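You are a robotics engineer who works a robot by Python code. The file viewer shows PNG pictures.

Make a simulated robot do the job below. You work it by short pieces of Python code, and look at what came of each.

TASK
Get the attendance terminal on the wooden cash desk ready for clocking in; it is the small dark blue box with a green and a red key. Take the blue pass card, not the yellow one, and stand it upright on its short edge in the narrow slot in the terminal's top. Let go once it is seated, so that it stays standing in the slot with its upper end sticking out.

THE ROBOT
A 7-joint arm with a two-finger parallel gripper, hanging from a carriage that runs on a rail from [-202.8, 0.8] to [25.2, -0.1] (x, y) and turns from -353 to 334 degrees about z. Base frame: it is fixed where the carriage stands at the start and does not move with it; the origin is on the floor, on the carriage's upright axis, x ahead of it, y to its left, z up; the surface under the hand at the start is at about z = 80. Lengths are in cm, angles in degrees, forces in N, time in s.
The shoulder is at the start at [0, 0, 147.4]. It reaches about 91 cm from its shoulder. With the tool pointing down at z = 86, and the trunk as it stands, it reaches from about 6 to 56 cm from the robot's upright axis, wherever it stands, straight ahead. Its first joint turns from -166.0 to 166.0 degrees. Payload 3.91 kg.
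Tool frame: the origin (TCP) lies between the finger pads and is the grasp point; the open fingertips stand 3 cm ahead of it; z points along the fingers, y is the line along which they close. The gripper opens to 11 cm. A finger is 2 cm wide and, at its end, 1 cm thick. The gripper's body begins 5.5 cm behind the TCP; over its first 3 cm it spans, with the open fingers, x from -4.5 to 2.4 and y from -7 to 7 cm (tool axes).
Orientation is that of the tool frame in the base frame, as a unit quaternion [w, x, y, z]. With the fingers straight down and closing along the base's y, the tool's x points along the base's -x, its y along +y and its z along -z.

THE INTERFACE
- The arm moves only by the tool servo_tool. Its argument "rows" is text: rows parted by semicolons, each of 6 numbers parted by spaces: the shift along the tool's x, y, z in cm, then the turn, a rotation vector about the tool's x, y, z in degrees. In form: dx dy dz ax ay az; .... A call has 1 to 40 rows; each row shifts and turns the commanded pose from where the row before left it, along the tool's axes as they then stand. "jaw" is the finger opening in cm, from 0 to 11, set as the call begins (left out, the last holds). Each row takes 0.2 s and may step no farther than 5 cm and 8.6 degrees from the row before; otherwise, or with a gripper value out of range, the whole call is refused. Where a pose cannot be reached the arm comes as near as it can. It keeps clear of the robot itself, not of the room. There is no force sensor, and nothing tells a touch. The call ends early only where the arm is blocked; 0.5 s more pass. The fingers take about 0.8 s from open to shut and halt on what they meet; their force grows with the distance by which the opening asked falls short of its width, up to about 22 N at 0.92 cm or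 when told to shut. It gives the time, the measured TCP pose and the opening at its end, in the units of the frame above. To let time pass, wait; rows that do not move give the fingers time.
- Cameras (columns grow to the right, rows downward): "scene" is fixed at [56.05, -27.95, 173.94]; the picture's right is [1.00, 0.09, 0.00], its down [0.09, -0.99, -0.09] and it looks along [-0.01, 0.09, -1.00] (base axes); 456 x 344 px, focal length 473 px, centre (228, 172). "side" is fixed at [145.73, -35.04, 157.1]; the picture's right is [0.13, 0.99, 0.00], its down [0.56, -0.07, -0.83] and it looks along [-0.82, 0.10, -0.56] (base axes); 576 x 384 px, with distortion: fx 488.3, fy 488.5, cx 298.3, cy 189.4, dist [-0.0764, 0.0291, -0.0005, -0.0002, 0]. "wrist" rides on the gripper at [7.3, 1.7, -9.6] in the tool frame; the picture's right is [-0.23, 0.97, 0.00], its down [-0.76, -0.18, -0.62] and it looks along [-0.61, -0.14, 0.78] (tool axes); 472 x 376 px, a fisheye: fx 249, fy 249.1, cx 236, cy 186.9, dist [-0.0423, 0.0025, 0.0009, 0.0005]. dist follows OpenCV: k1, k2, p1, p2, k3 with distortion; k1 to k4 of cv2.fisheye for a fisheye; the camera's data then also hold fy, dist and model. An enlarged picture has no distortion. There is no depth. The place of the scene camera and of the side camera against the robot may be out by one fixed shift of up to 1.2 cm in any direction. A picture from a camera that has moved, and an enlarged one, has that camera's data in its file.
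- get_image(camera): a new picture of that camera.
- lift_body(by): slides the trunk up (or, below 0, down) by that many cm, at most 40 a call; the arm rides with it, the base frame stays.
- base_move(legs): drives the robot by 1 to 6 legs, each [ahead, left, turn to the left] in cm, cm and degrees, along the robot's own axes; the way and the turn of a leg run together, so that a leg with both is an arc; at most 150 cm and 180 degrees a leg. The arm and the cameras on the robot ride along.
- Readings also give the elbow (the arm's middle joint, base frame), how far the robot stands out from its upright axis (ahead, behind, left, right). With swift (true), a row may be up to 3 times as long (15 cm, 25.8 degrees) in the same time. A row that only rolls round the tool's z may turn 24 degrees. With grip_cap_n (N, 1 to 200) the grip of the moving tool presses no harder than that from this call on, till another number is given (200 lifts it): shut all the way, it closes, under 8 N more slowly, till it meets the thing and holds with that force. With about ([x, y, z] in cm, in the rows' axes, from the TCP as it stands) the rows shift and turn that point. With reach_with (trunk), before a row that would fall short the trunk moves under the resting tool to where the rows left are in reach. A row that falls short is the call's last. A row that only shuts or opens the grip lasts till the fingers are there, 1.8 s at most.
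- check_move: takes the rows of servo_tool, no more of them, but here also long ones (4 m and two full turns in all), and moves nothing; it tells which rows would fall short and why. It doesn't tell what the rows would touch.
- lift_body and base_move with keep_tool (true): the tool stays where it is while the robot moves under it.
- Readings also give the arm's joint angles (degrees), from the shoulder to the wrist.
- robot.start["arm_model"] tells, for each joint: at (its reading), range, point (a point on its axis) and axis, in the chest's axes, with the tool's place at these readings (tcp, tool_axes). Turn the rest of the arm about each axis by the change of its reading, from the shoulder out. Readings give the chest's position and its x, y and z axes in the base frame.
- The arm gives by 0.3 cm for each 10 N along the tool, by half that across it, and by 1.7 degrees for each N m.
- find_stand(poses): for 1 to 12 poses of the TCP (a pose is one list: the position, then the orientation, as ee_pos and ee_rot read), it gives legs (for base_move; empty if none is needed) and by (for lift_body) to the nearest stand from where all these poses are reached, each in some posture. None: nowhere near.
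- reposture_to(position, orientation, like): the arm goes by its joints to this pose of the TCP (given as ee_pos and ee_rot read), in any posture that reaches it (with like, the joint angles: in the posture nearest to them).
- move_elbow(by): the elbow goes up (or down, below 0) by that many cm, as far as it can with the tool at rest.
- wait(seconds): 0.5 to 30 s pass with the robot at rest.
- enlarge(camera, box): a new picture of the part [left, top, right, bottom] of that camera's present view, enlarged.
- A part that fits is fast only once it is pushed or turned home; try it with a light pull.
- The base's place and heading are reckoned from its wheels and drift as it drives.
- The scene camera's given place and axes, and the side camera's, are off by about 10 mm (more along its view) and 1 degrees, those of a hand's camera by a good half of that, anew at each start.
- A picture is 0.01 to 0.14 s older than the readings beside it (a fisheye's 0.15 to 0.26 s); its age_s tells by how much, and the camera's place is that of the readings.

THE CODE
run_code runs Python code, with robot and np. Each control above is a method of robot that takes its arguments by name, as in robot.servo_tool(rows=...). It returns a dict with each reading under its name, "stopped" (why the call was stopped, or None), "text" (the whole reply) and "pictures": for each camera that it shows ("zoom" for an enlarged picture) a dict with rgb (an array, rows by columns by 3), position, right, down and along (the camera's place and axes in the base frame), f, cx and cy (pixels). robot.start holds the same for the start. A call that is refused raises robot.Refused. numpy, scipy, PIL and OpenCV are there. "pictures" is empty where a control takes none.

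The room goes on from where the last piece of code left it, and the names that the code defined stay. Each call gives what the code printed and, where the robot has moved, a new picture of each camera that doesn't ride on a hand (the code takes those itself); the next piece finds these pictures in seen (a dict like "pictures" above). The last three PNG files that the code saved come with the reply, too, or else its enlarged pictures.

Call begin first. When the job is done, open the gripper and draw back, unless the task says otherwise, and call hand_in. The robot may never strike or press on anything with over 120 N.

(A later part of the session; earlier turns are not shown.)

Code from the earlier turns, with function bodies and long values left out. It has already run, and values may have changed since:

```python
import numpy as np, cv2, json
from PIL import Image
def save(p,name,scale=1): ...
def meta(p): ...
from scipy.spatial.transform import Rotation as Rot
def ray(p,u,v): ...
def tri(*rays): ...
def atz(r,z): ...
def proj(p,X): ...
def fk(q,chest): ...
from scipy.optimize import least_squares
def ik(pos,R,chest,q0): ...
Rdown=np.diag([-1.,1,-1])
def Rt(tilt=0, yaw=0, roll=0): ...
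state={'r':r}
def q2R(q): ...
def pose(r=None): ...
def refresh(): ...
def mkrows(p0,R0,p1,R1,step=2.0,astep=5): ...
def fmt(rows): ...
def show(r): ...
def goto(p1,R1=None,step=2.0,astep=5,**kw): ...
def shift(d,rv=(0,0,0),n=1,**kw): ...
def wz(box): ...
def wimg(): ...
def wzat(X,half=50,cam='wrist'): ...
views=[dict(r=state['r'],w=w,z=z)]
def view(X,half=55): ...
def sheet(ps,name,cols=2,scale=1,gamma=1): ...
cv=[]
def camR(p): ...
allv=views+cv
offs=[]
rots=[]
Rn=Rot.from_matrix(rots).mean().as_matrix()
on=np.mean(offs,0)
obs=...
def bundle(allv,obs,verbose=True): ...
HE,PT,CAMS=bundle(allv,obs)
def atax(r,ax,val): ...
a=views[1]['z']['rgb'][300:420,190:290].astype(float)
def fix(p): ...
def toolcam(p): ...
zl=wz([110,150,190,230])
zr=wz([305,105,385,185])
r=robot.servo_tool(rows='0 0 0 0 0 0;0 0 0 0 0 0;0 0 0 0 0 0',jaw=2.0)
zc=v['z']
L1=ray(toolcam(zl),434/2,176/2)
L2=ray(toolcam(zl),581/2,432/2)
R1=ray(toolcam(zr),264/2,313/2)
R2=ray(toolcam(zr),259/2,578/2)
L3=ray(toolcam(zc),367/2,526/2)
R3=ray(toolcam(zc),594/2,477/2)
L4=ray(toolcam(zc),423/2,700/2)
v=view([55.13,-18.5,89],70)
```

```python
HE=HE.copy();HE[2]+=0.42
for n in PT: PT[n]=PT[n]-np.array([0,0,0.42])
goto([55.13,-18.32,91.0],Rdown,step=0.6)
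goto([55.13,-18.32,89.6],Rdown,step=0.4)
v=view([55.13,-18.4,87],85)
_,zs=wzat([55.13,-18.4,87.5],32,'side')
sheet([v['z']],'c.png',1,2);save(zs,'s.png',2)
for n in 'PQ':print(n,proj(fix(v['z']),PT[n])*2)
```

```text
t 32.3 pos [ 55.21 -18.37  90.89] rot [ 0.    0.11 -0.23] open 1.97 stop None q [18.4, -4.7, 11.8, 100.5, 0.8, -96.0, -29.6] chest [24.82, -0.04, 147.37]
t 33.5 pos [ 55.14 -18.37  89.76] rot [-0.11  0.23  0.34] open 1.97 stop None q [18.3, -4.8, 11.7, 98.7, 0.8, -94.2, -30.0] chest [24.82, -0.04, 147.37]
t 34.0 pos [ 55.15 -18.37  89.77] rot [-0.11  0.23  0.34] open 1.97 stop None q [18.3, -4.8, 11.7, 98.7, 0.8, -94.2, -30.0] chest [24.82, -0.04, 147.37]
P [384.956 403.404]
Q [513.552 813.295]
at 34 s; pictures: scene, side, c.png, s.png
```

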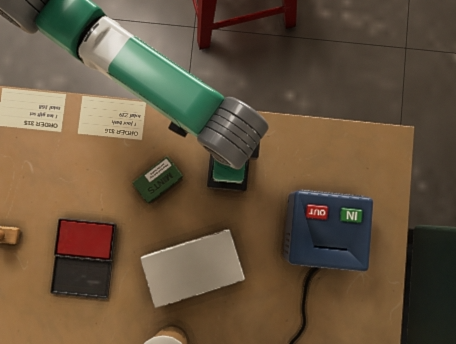

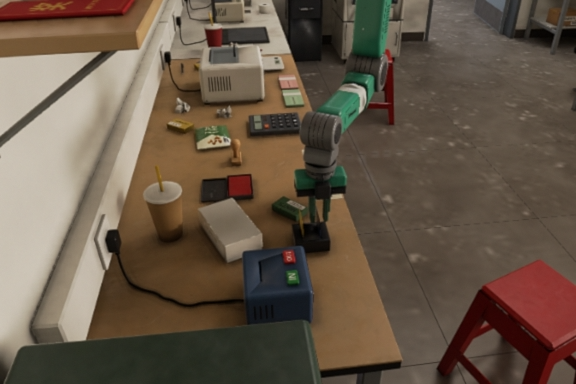

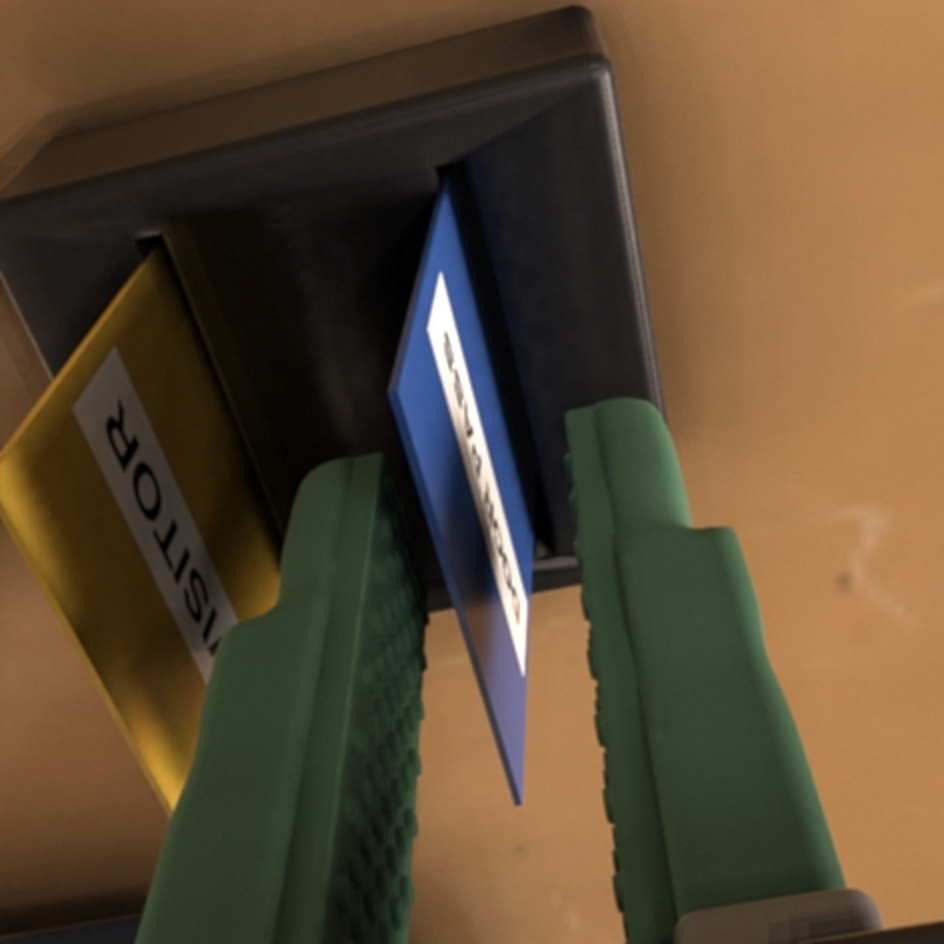

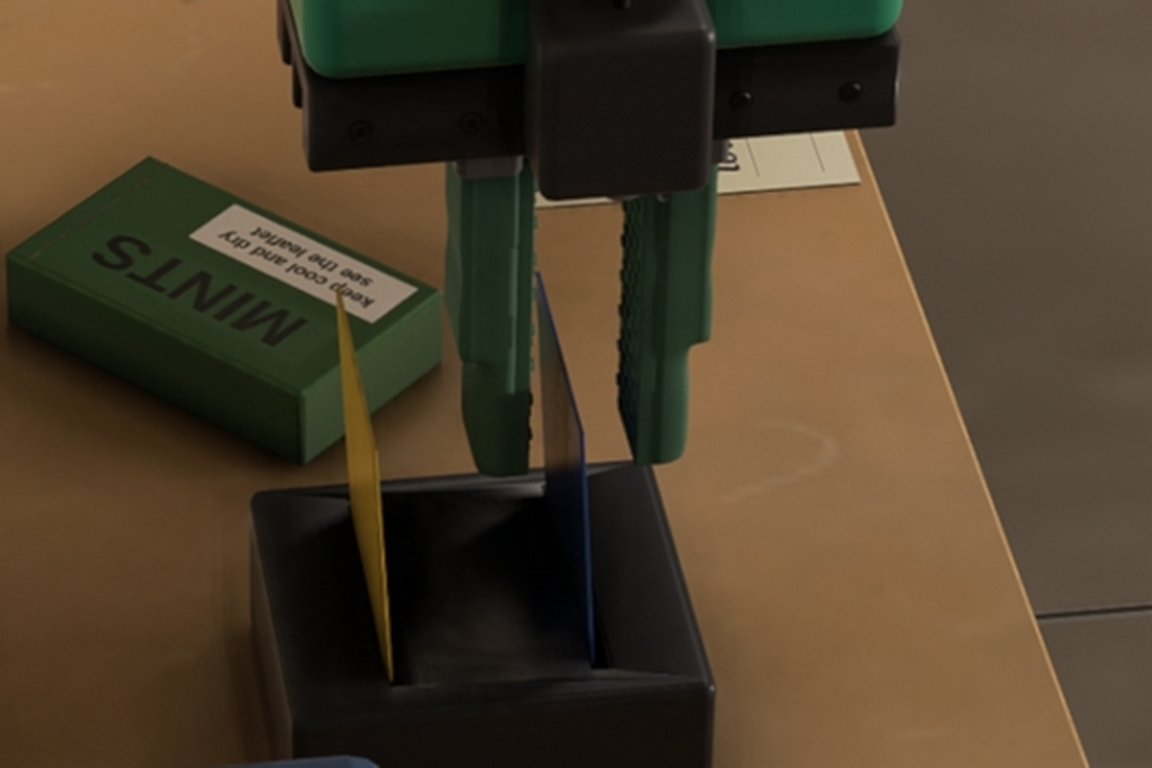

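```python
Z3='0 0 0 0 0 0;0 0 0 0 0 0;0 0 0 0 0 0'
r=robot.servo_tool(rows=Z3,jaw=0.9);state['r']=r;show(r)
r=robot.servo_tool(rows=Z3+';'+Z3,jaw=0,grip_cap_n=14);state['r']=r;show(r)
v=view([55.13,-18.4,87],85)
_,zs=wzat([55.13,-18.4,87.5],32,'side')
sheet([v['z']],'c.png',1,2);save(zs,'s.png',2)
```

```text
t 34.9 pos [ 55.16 -18.36  89.78] rot [-0.11 -0.11  0.34] open 0.92 stop None q [18.3, -4.9, 11.8, 98.8, 1.0, -94.0, -30.1] chest [24.82, -0.04, 147.37]
t 36.5 pos [ 55.16 -18.37  89.78] rot [-0.11 -0.11  0.34] open 0.0 stop None q [18.3, -4.9, 11.8, 98.8, 1.0, -94.0, -30.1] chest [24.82, -0.04, 147.37]
t 37.0 pos [ 55.16 -18.37  89.78] rot [-0.11 -0.11  0.34] open 0.0 stop None q [18.3, -4.9, 11.8, 98.8, 1.0, -94.0, -30.1] chest [24.82, -0.04, 147.37]
at 37 s; pictures: scene, side, c.png, s.png
```

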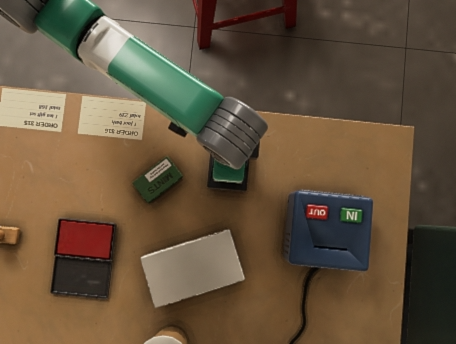

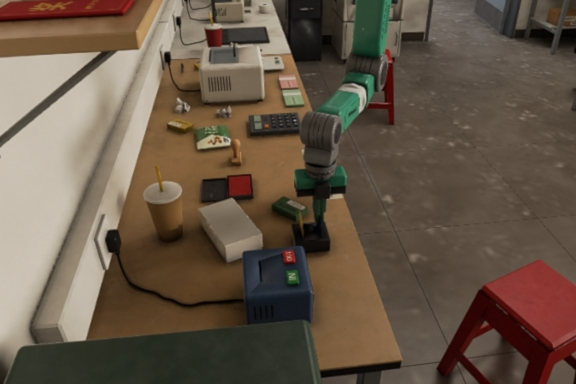

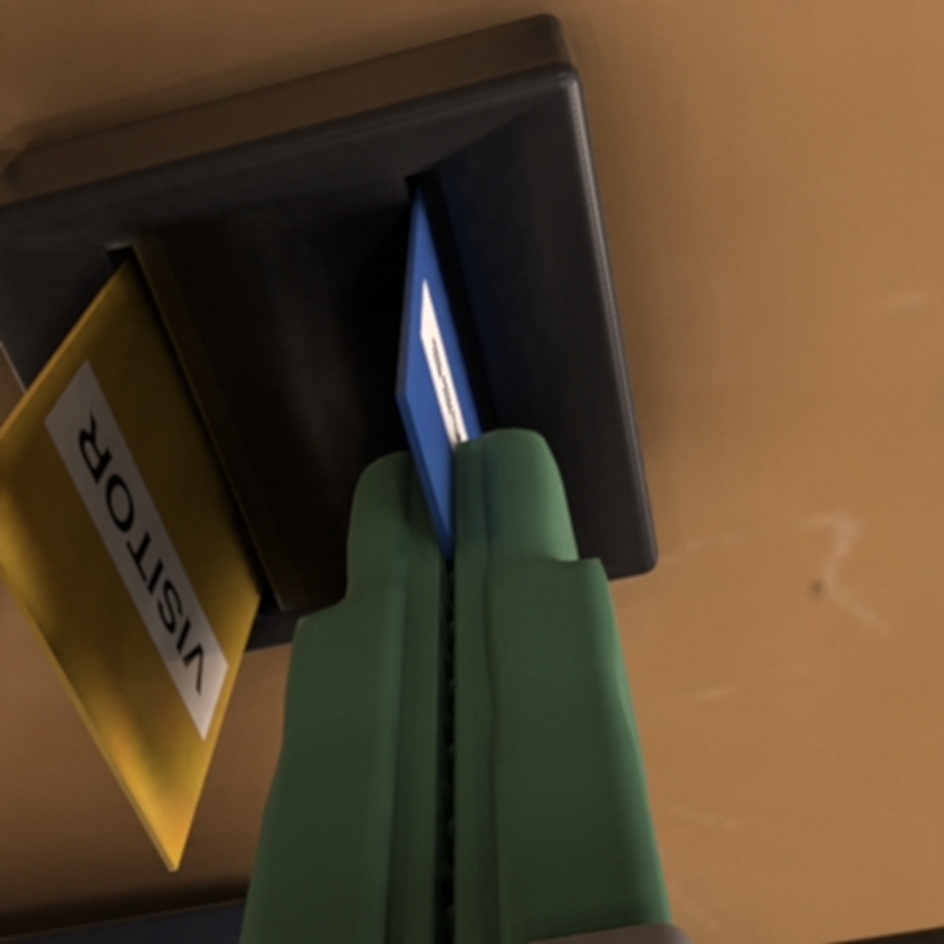

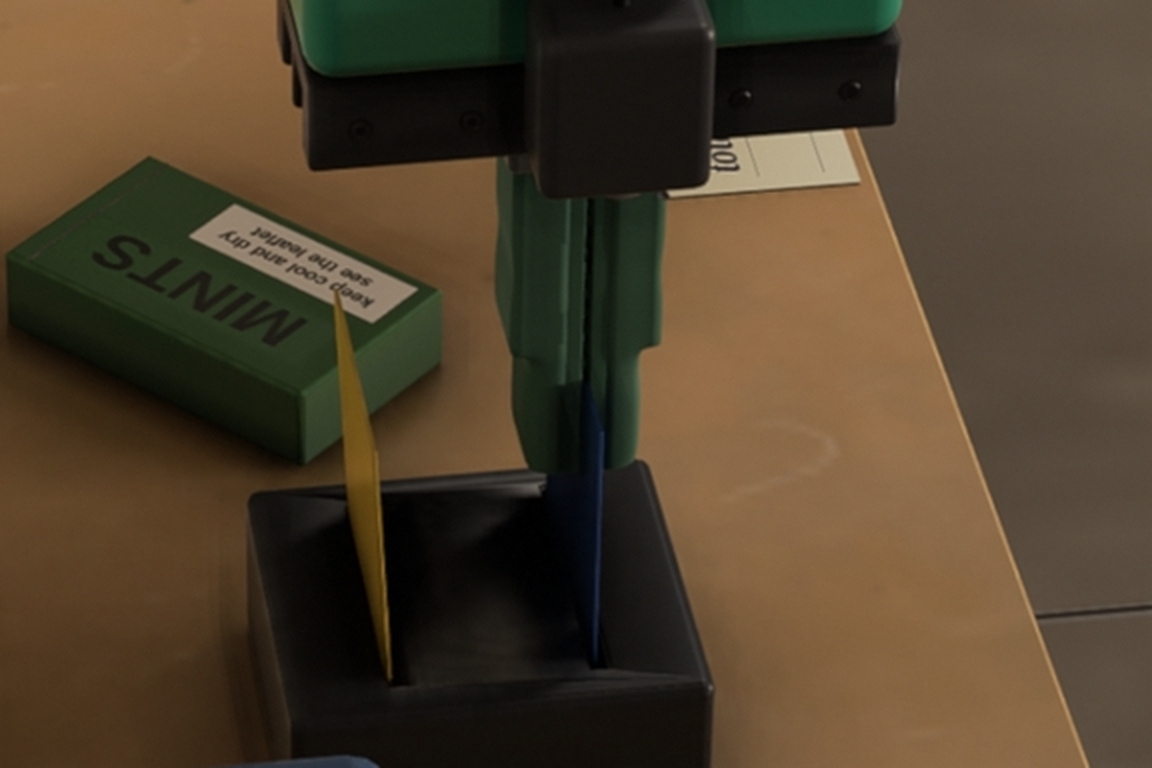

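```python
shift([0,0,2],n=5)
shift([0,0,4],n=6)
p,R=pose()
v=view(p+[0,0,-4],70);g1=v
_,zs=wzat([55.13,-18.4,88],40,'side')
sheet([v['z']],'c.png',1,2);save(zs,'s.png',2)
```

```text
t 38.3 pos [ 54.98 -18.22  91.7 ] rot [-0.11 -0.11  0.34] open 0.0 stop None q [18.3, -5.4, 11.8, 102.4, 1.1, -97.1, -30.0] chest [24.82, -0.04, 147.37]
t 40.0 pos [ 55.   -18.27  95.65] rot [-0.11 -0.11  0.34] open 0.0 stop None q [18.3, -4.9, 11.9, 108.4, 1.0, -103.5, -30.0] chest [24.82, -0.04, 147.37]
t 40.5 pos [ 55.   -18.29  95.62] rot [-0.11 -0.11  0.34] open 0.0 stop None q [18.3, -4.9, 11.9, 108.3, 1.0, -103.5, -30.0] chest [24.82, -0.04, 147.37]
at 41 s; pictures: scene, side, c.png, s.png
```

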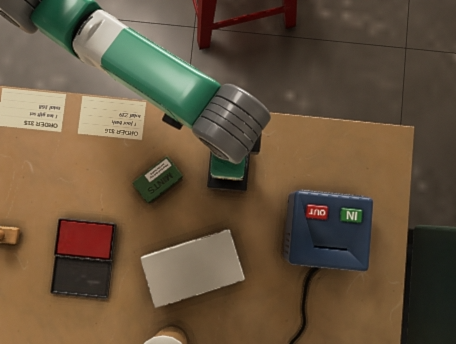

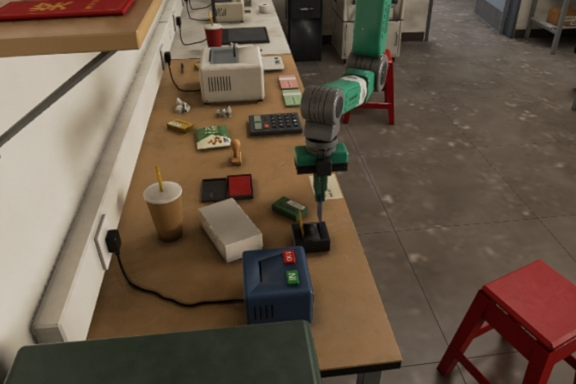

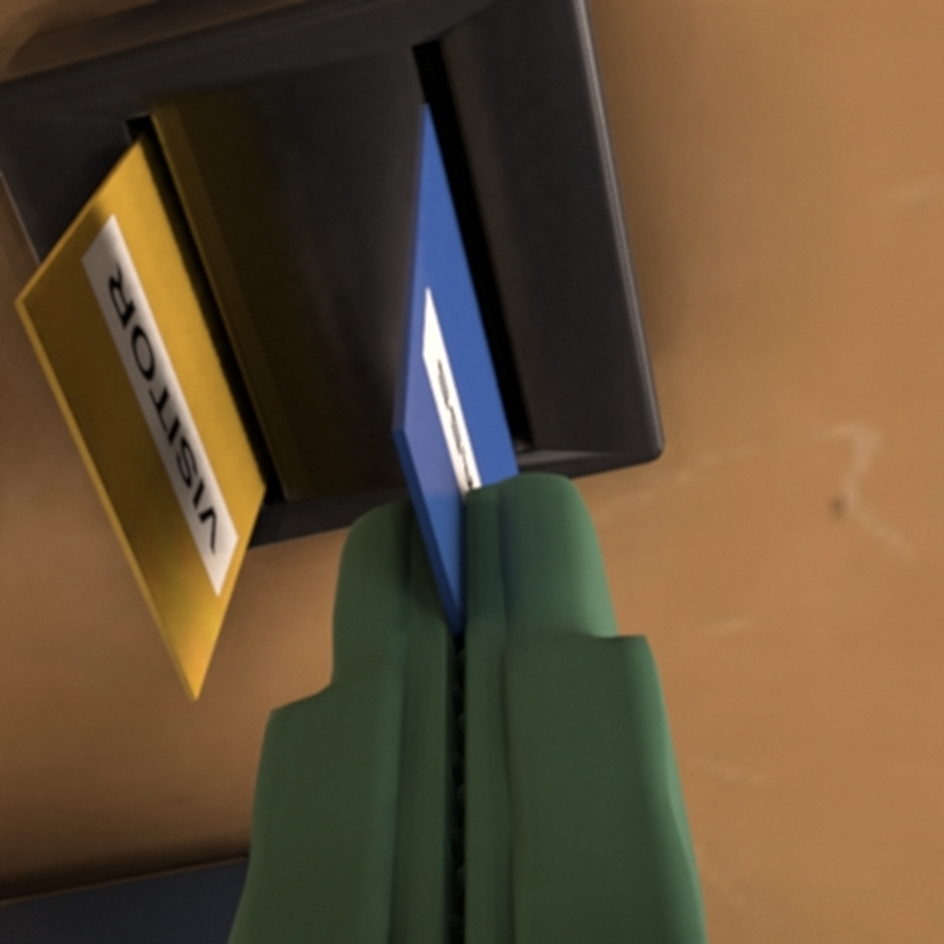

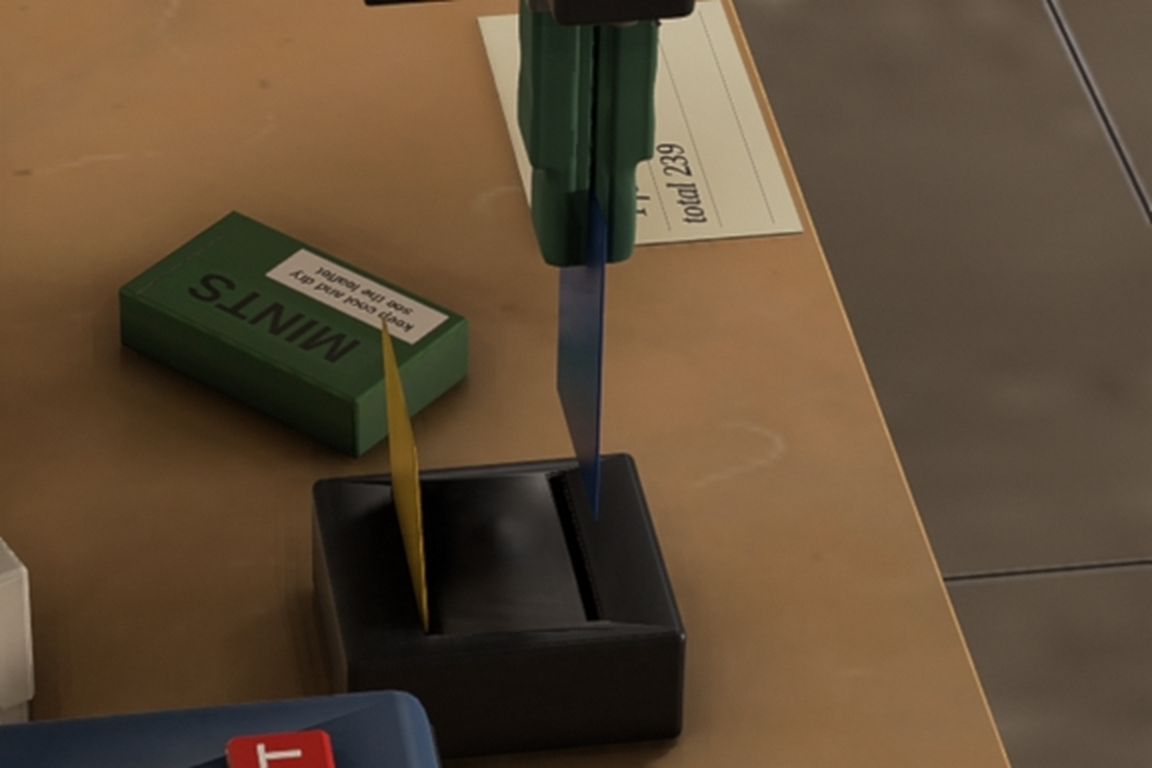

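```python
tc=toolcam(g1['z'])
top=ray(tc,398/2,432/2);bot=ray(tc,425/2,104/2)
for y in (-0.1,-0.05,0,0.05):
    print(y,atax(top,1,y),atax(bot,1,y),atax(ray(tc,456/2,632/2),1,y),atax(ray(tc,518/2,474/2),1,y))
print('by z',atz(top,0.7),atz(bot,9.26))
goto([55.1,-18.3,99.8],Rdown,step=1.2)
goto([63,-20,102],Rdown,step=1.5)
goto([74.13,-33.3,101.3],Rdown,step=1.5)
SC=(PT['A']+PT['B']+PT['C']+PT['D'])/4;print(SC)
v=view(SC+[-0.5,0,1.5],55);g2=v
_,zs=wzat(SC+[0,0,2],36,'side')
sheet([v['z']],'c.png',1,2);save(zs,'s.png',2)
```

```text
-0.1 [ 2.535 -0.1    1.077] [ 2.473 -0.1   10.269] [ 0.717 -0.1    1.075] [-2.991 -0.1   10.865]
-0.05 [ 2.679 -0.05   0.762] [ 2.618 -0.05   9.672] [ 0.916 -0.05   0.76 ] [-2.678 -0.05  10.25 ]
0 [2.822 0.    0.447] [2.764 0.    9.075] [1.116 0.    0.445] [-2.365  0.     9.635]
0.05 [2.966 0.05  0.132] [2.91  0.05  8.478] [1.315 0.05  0.13 ] [-2.052  0.05   9.02 ]
by z [ 2.707 -0.04   0.7  ] [ 2.719 -0.015  9.26 ]
t 41.7 pos [ 55.09 -18.3   99.82] rot [-0.11 -0.23 -0.23] open 0.0 stop None q [18.3, -3.2, 12.1, 114.0, 0.7, -110.6, -29.8] chest [24.82, -0.04, 147.37]
t 43.4 pos [ 62.78 -19.98 102.01] rot [0.   0.   0.34] open 0.0 stop None q [17.6, 9.9, 11.2, 102.5, -2.1, -112.3, -29.6] chest [24.81, -0.04, 147.37]
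t 46.2 pos [ 74.43 -33.47 101.13] rot [ 0.11  0.23 -0.23] open 0.0 stop None q [28.0, 39.1, 11.9, 57.1, -7.5, -95.8, -37.6] chest [24.81, -0.04, 147.37]
[ 74.133 -33.306  89.899]
t 46.7 pos [ 74.44 -33.47 101.13] rot [ 0.11  0.11 -0.23] open 0.0 stop None q [28.0, 39.0, 11.9, 57.3, -7.5, -95.8, -37.6] chest [24.82, -0.04, 147.37]
at 47 s; pictures: scene, side, c.png, s.png
```

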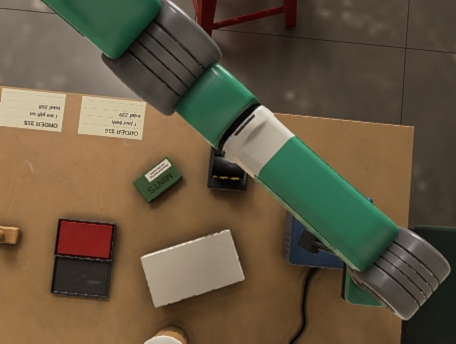

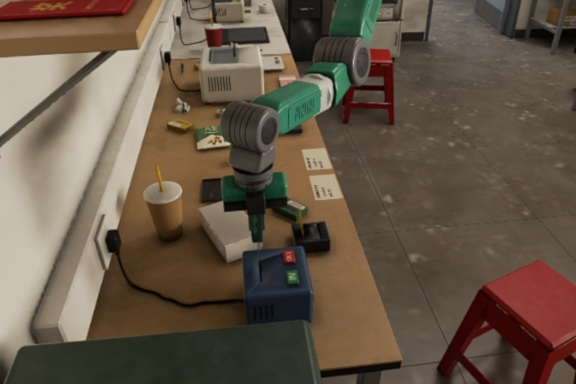

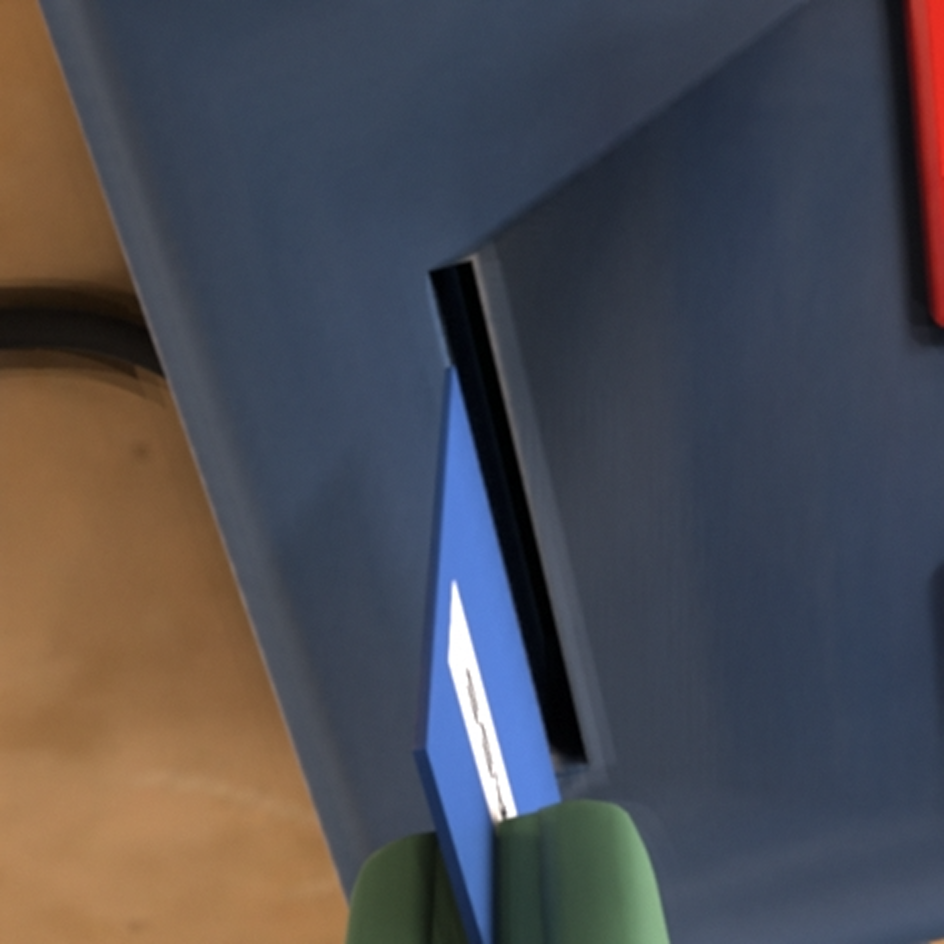

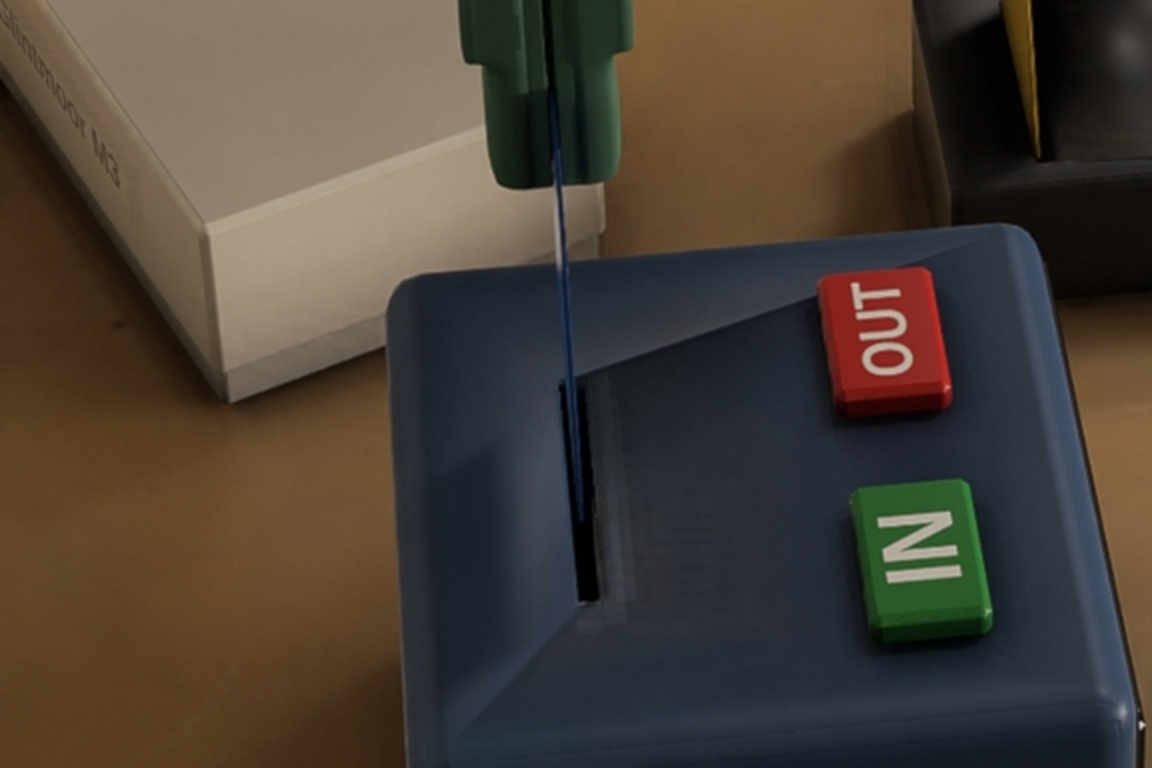

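```python
tc=toolcam(g2['z']);h=pose()[0][2]-SC[2]
A_,B_,C_=[atz(ray(tc,u/2,v_/2),h) for u,v_ in [(429,271),(472,260),(587,762)]]
print(A_,B_,C_,'centre',(A_+C_)/2,'card',atz(ray(tc,450/2,367/2),9.26),atz(ray(tc,560/2,800/2),9.26))
print('pred',[proj(fix(g2['z']),PT[n])*2 for n in 'ABC'])
c=(A_+C_)/2
r=robot.servo_tool(rows=fmt([[(c[0]-0.02)/4,(c[1]+0.02)/4,1.35/4,0,0,0]]*4));state['r']=r;show(r)
v=view(SC+[-0.5,0,0.7],50);g3=v
_,zs=wzat(SC+[0,0,1],32,'side')
sheet([v['z']],'c.png',1,2);save(zs,'s.png',2)
```

```text
[ 3.204 -0.174 11.231] [ 3.203  0.295 11.231] [-2.718  0.308 11.231] centre [ 0.243  0.067 11.231] card [ 2.707 -0.031  9.26 ] [-2.154  0.025  9.26 ]
pred [array([409.253, 272.105]), array([450.845, 260.247]), array([570.115, 765.768])]
t 48.0 pos [ 74.17 -33.2   99.94] rot [ 0.11  0.11 -0.23] open 0.0 stop None q [27.9, 38.4, 11.9, 56.2, -7.4, -94.1, -37.4] chest [24.82, -0.04, 147.37]
t 48.5 pos [ 74.17 -33.22  99.95] rot [ 0.11  0.11 -0.23] open 0.0 stop None q [27.9, 38.4, 11.9, 56.3, -7.4, -94.1, -37.4] chest [24.82, -0.04, 147.37]
at 49 s; pictures: scene, side, c.png, s.png
```

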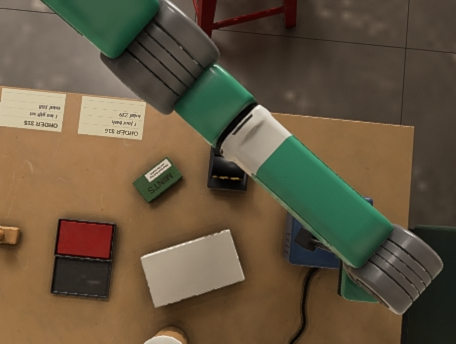

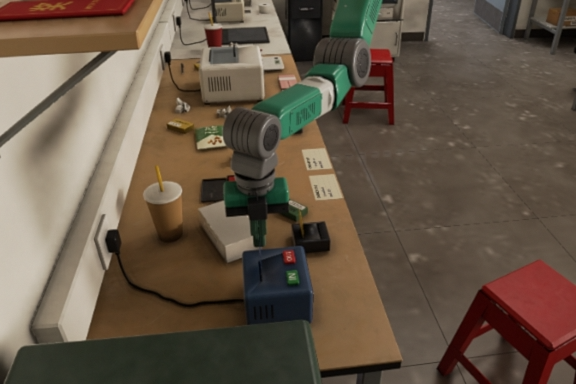

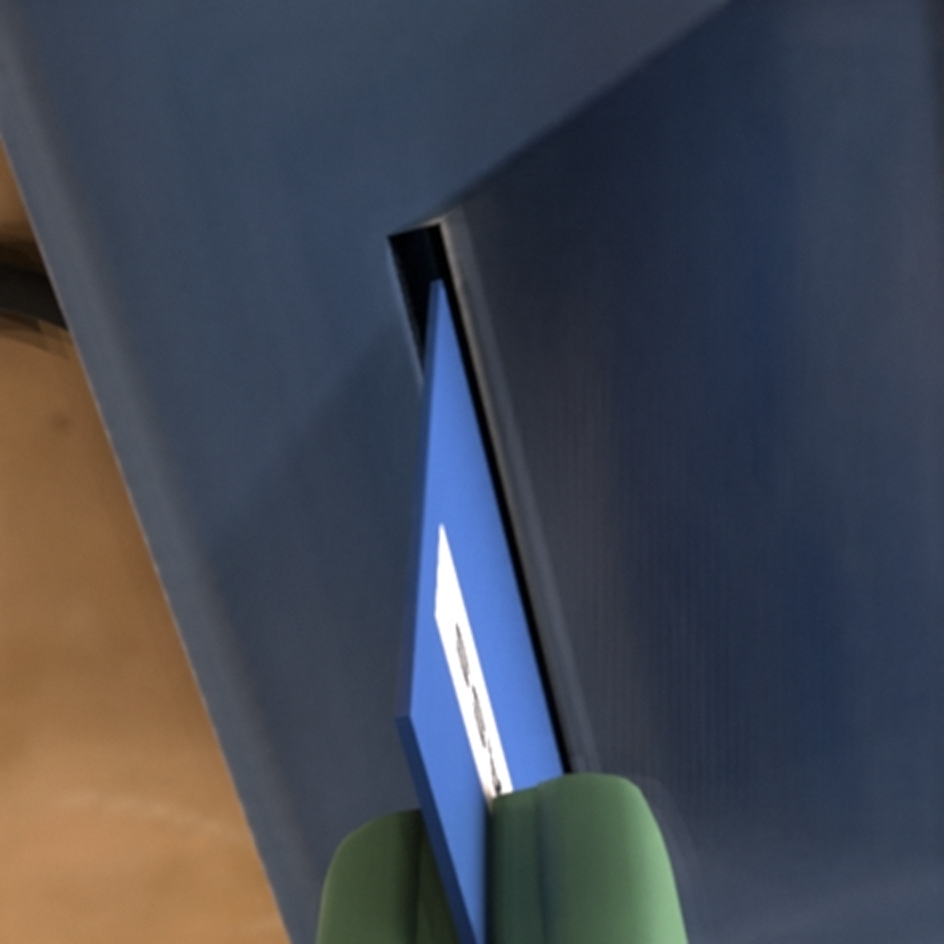

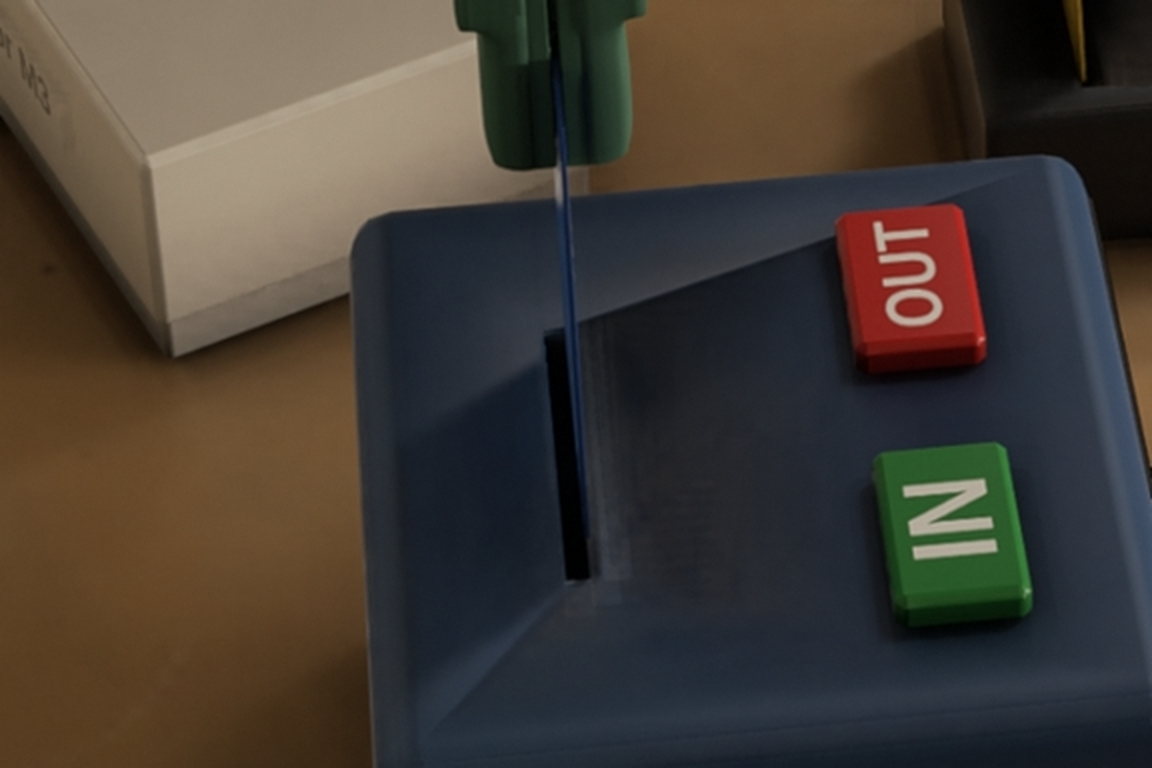

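```python
tc=toolcam(g3['z']);h=pose()[0][2]-SC[2]
A_,B_=[atz(ray(tc,u/2,v_/2),h) for u,v_ in [(388,237),(440,223)]]
cb=atz(ray(tc,437/2,281/2),9.26);print(A_,B_,cb)
dx=(A_[0]+B_[0])/2-0.3-cb[0];dy=(A_[1]+B_[1])/2-cb[1];print(dx,dy)
r=robot.servo_tool(rows=fmt([[dx/3,dy*0.8/3,0.45/3,0,0,0]]*3));state['r']=r;show(r)
v=view(SC+[-0.5,0,0.7],50);g4=v
_,zs=wzat(SC+[0,0,1],32,'side')
sheet([v['z']],'c.png',1,2);save(zs,'s.png',2)
```

```text
[ 2.975 -0.424 10.051] [ 2.98   0.059 10.051] [ 2.707 -0.023  9.26 ]
-0.02939579115074986 -0.15985470686256031
t 49.4 pos [ 74.13 -33.26  99.45] rot [ 0.11  0.11 -0.23] open 0.0 stop None q [28.1, 38.6, 11.9, 54.9, -7.4, -93.0, -37.5] chest [24.82, -0.04, 147.37]
t 49.9 pos [ 74.13 -33.25  99.46] rot [ 0.11  0.11 -0.23] open 0.0 stop None q [28.1, 38.6, 11.9, 55.0, -7.4, -93.1, -37.4] chest [24.82, -0.04, 147.37]
at 50 s; pictures: scene, side, c.png, s.png
```

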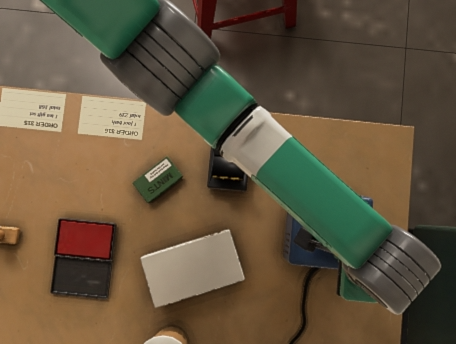

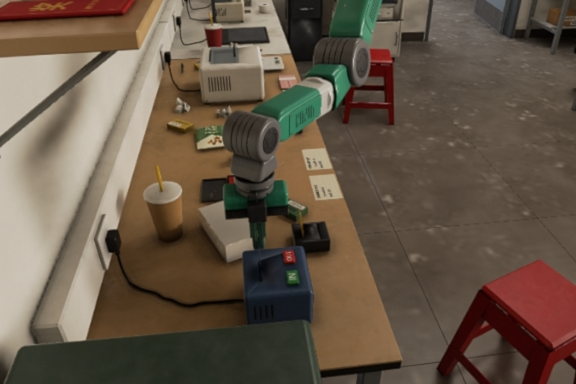

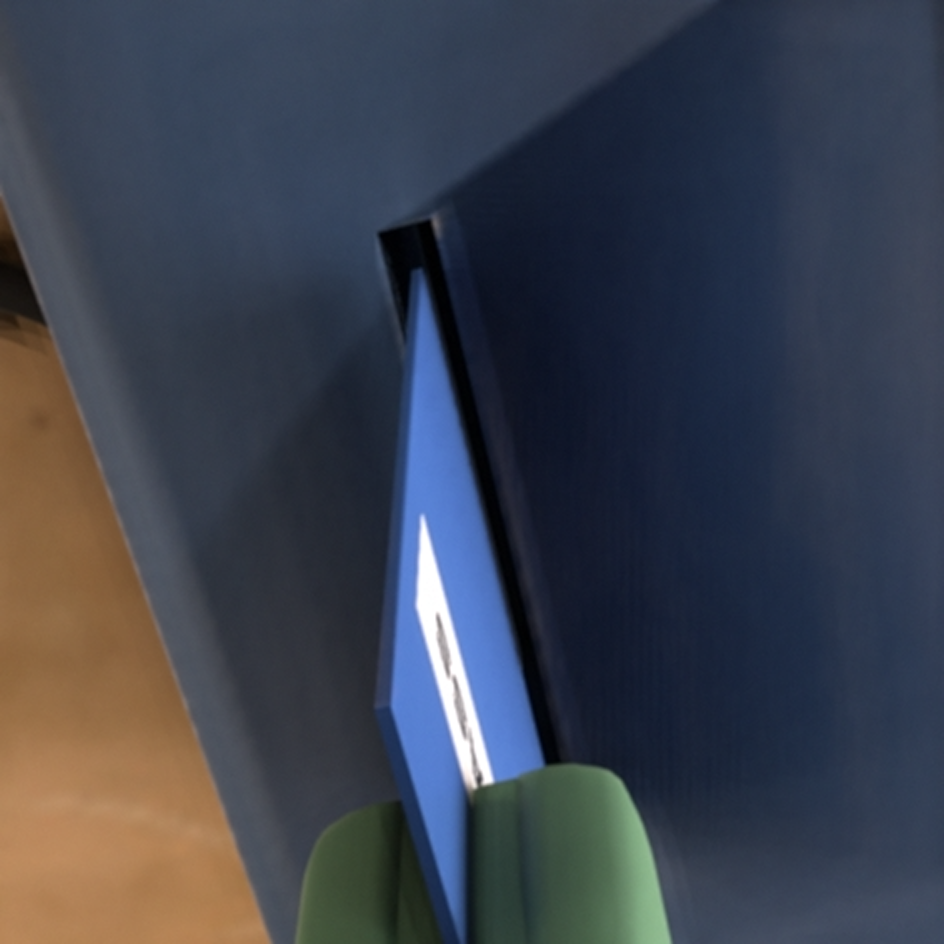

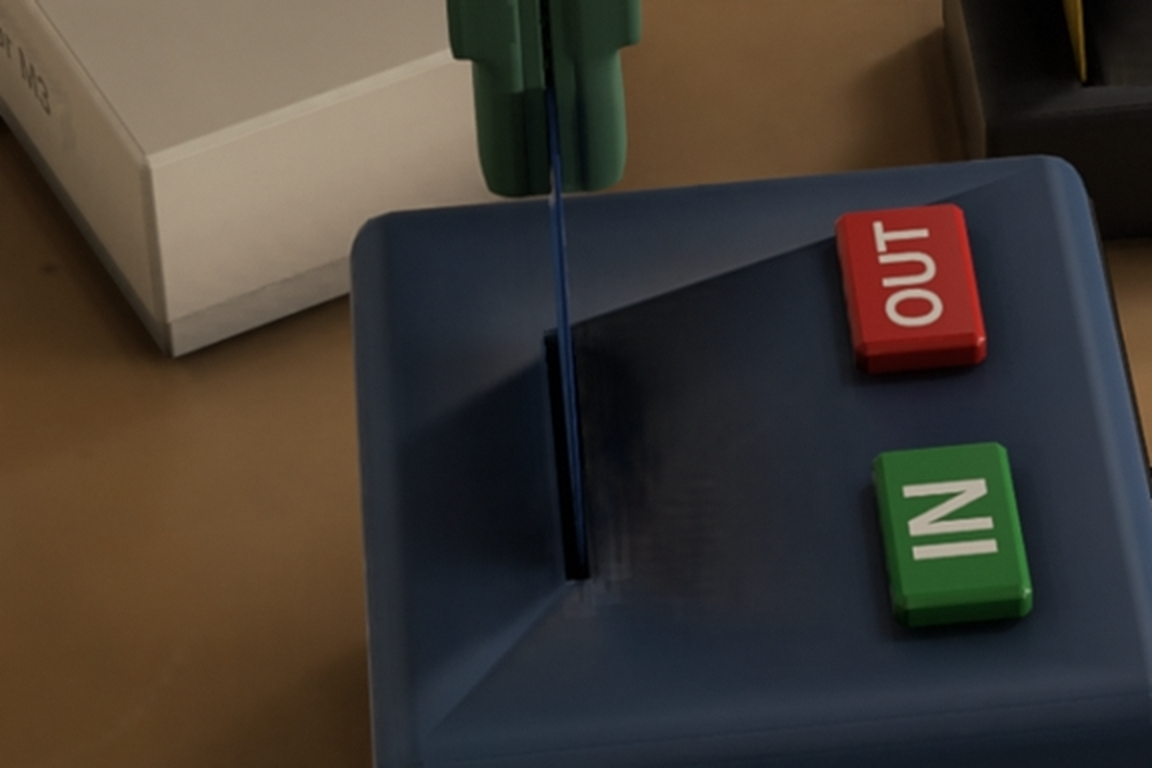

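```python
r=robot.servo_tool(rows=fmt([[0,-0.05/7,1.3/7,0,0,0]]*7));state['r']=r;show(r)
v=view(SC+[-0.5,0,0.7],55);g5=v
_,zs=wzat(SC+[0,0,1],32,'side')
sheet([v['z']],'c.png',1,2);save(zs,'s.png',2)
TOP=atz(ray(toolcam(g4['z']),383/2,708/2),0.7);print(TOP,'expected top corner px',proj(toolcam(v['z']),TOP)*2)
```

```text
t 51.8 pos [ 74.19 -33.37  98.22] rot [ 0.11  0.11 -0.23] open 0.0 stop None q [28.5, 39.1, 11.9, 52.0, -7.4, -90.6, -37.4] chest [24.83, -0.04, 147.37]
t 52.3 pos [ 74.18 -33.36  98.22] rot [ 0.11  0.11 -0.23] open 0.0 stop None q [28.5, 39.1, 11.9, 52.0, -7.4, -90.6, -37.4] chest [24.82, -0.04, 147.37]
[ 2.71  -0.034  0.7  ] expected top corner px [381.872 652.66 ]
at 52 s; pictures: scene, side, c.png, s.png
```

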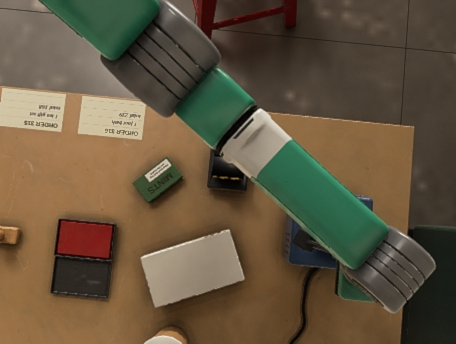

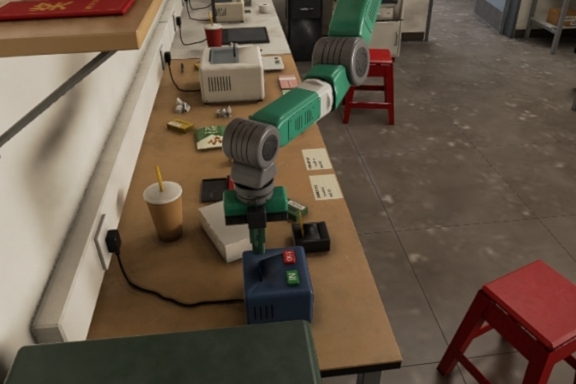

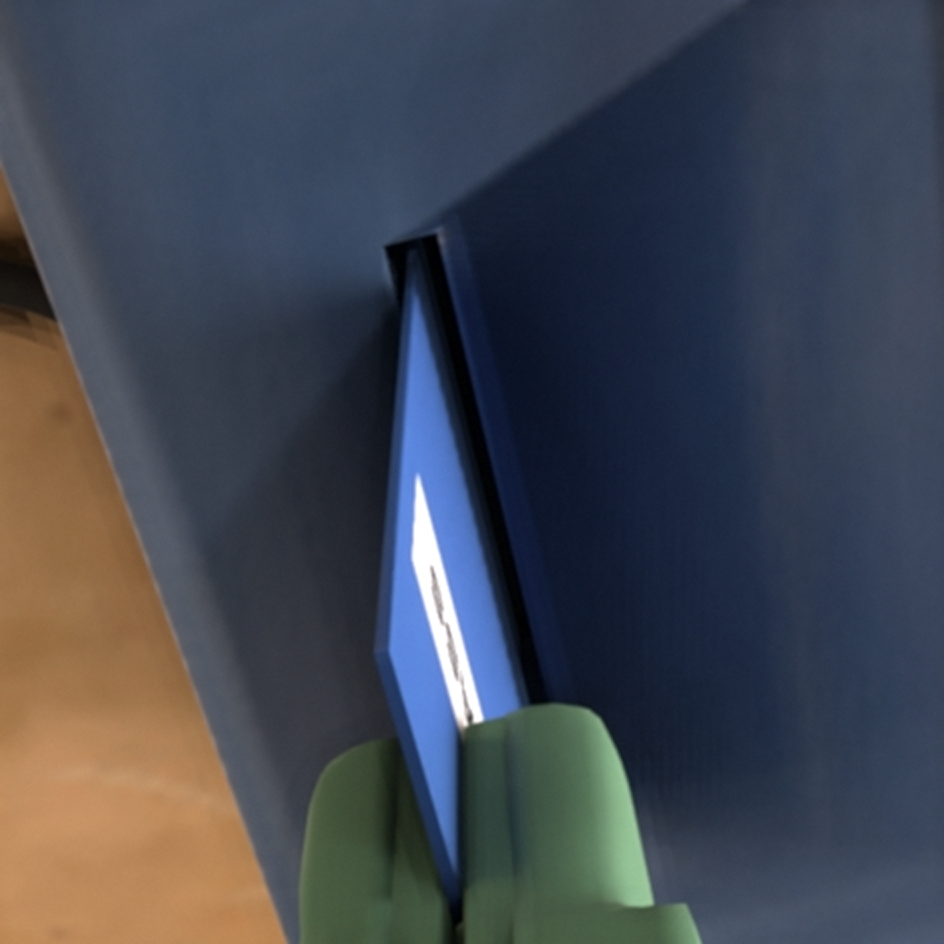

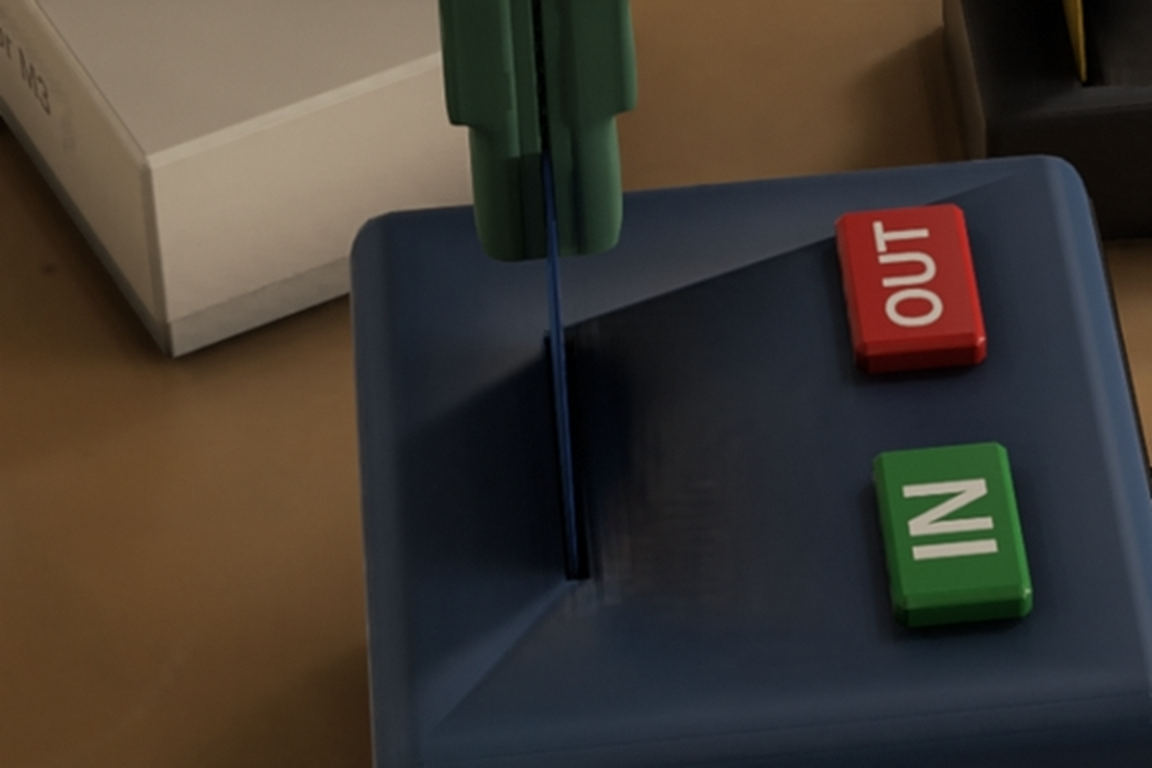

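```python
r=robot.servo_tool(rows=fmt([[0,0.02/12,3.0/12,0,0,0]]*12));state['r']=r;show(r)
v=view(SC+[-0.7,0,1.5],55);g6=v
_,zs=wzat(SC+[0,0,1],32,'side')
sheet([v['z']],'c.png',1,2);save(zs,'s.png',2)
print('expected top corner px',proj(toolcam(v['z']),TOP)*2)
```

```text
t 55.0 pos [ 74.17 -33.53  95.05] rot [ 0.11  0.11 -0.23] open 0.0 stop None q [29.3, 40.2, 11.8, 44.8, -7.6, -84.6, -37.2] chest [24.82, -0.04, 147.37]
t 55.5 pos [ 74.17 -33.53  95.06] rot [ 0.11  0.11 -0.23] open 0.0 stop None q [29.3, 40.2, 11.8, 44.9, -7.6, -84.6, -37.2] chest [24.82, -0.04, 147.37]
expected top corner px [366.779 443.12 ]
at 56 s; pictures: scene, side, c.png, s.png
```

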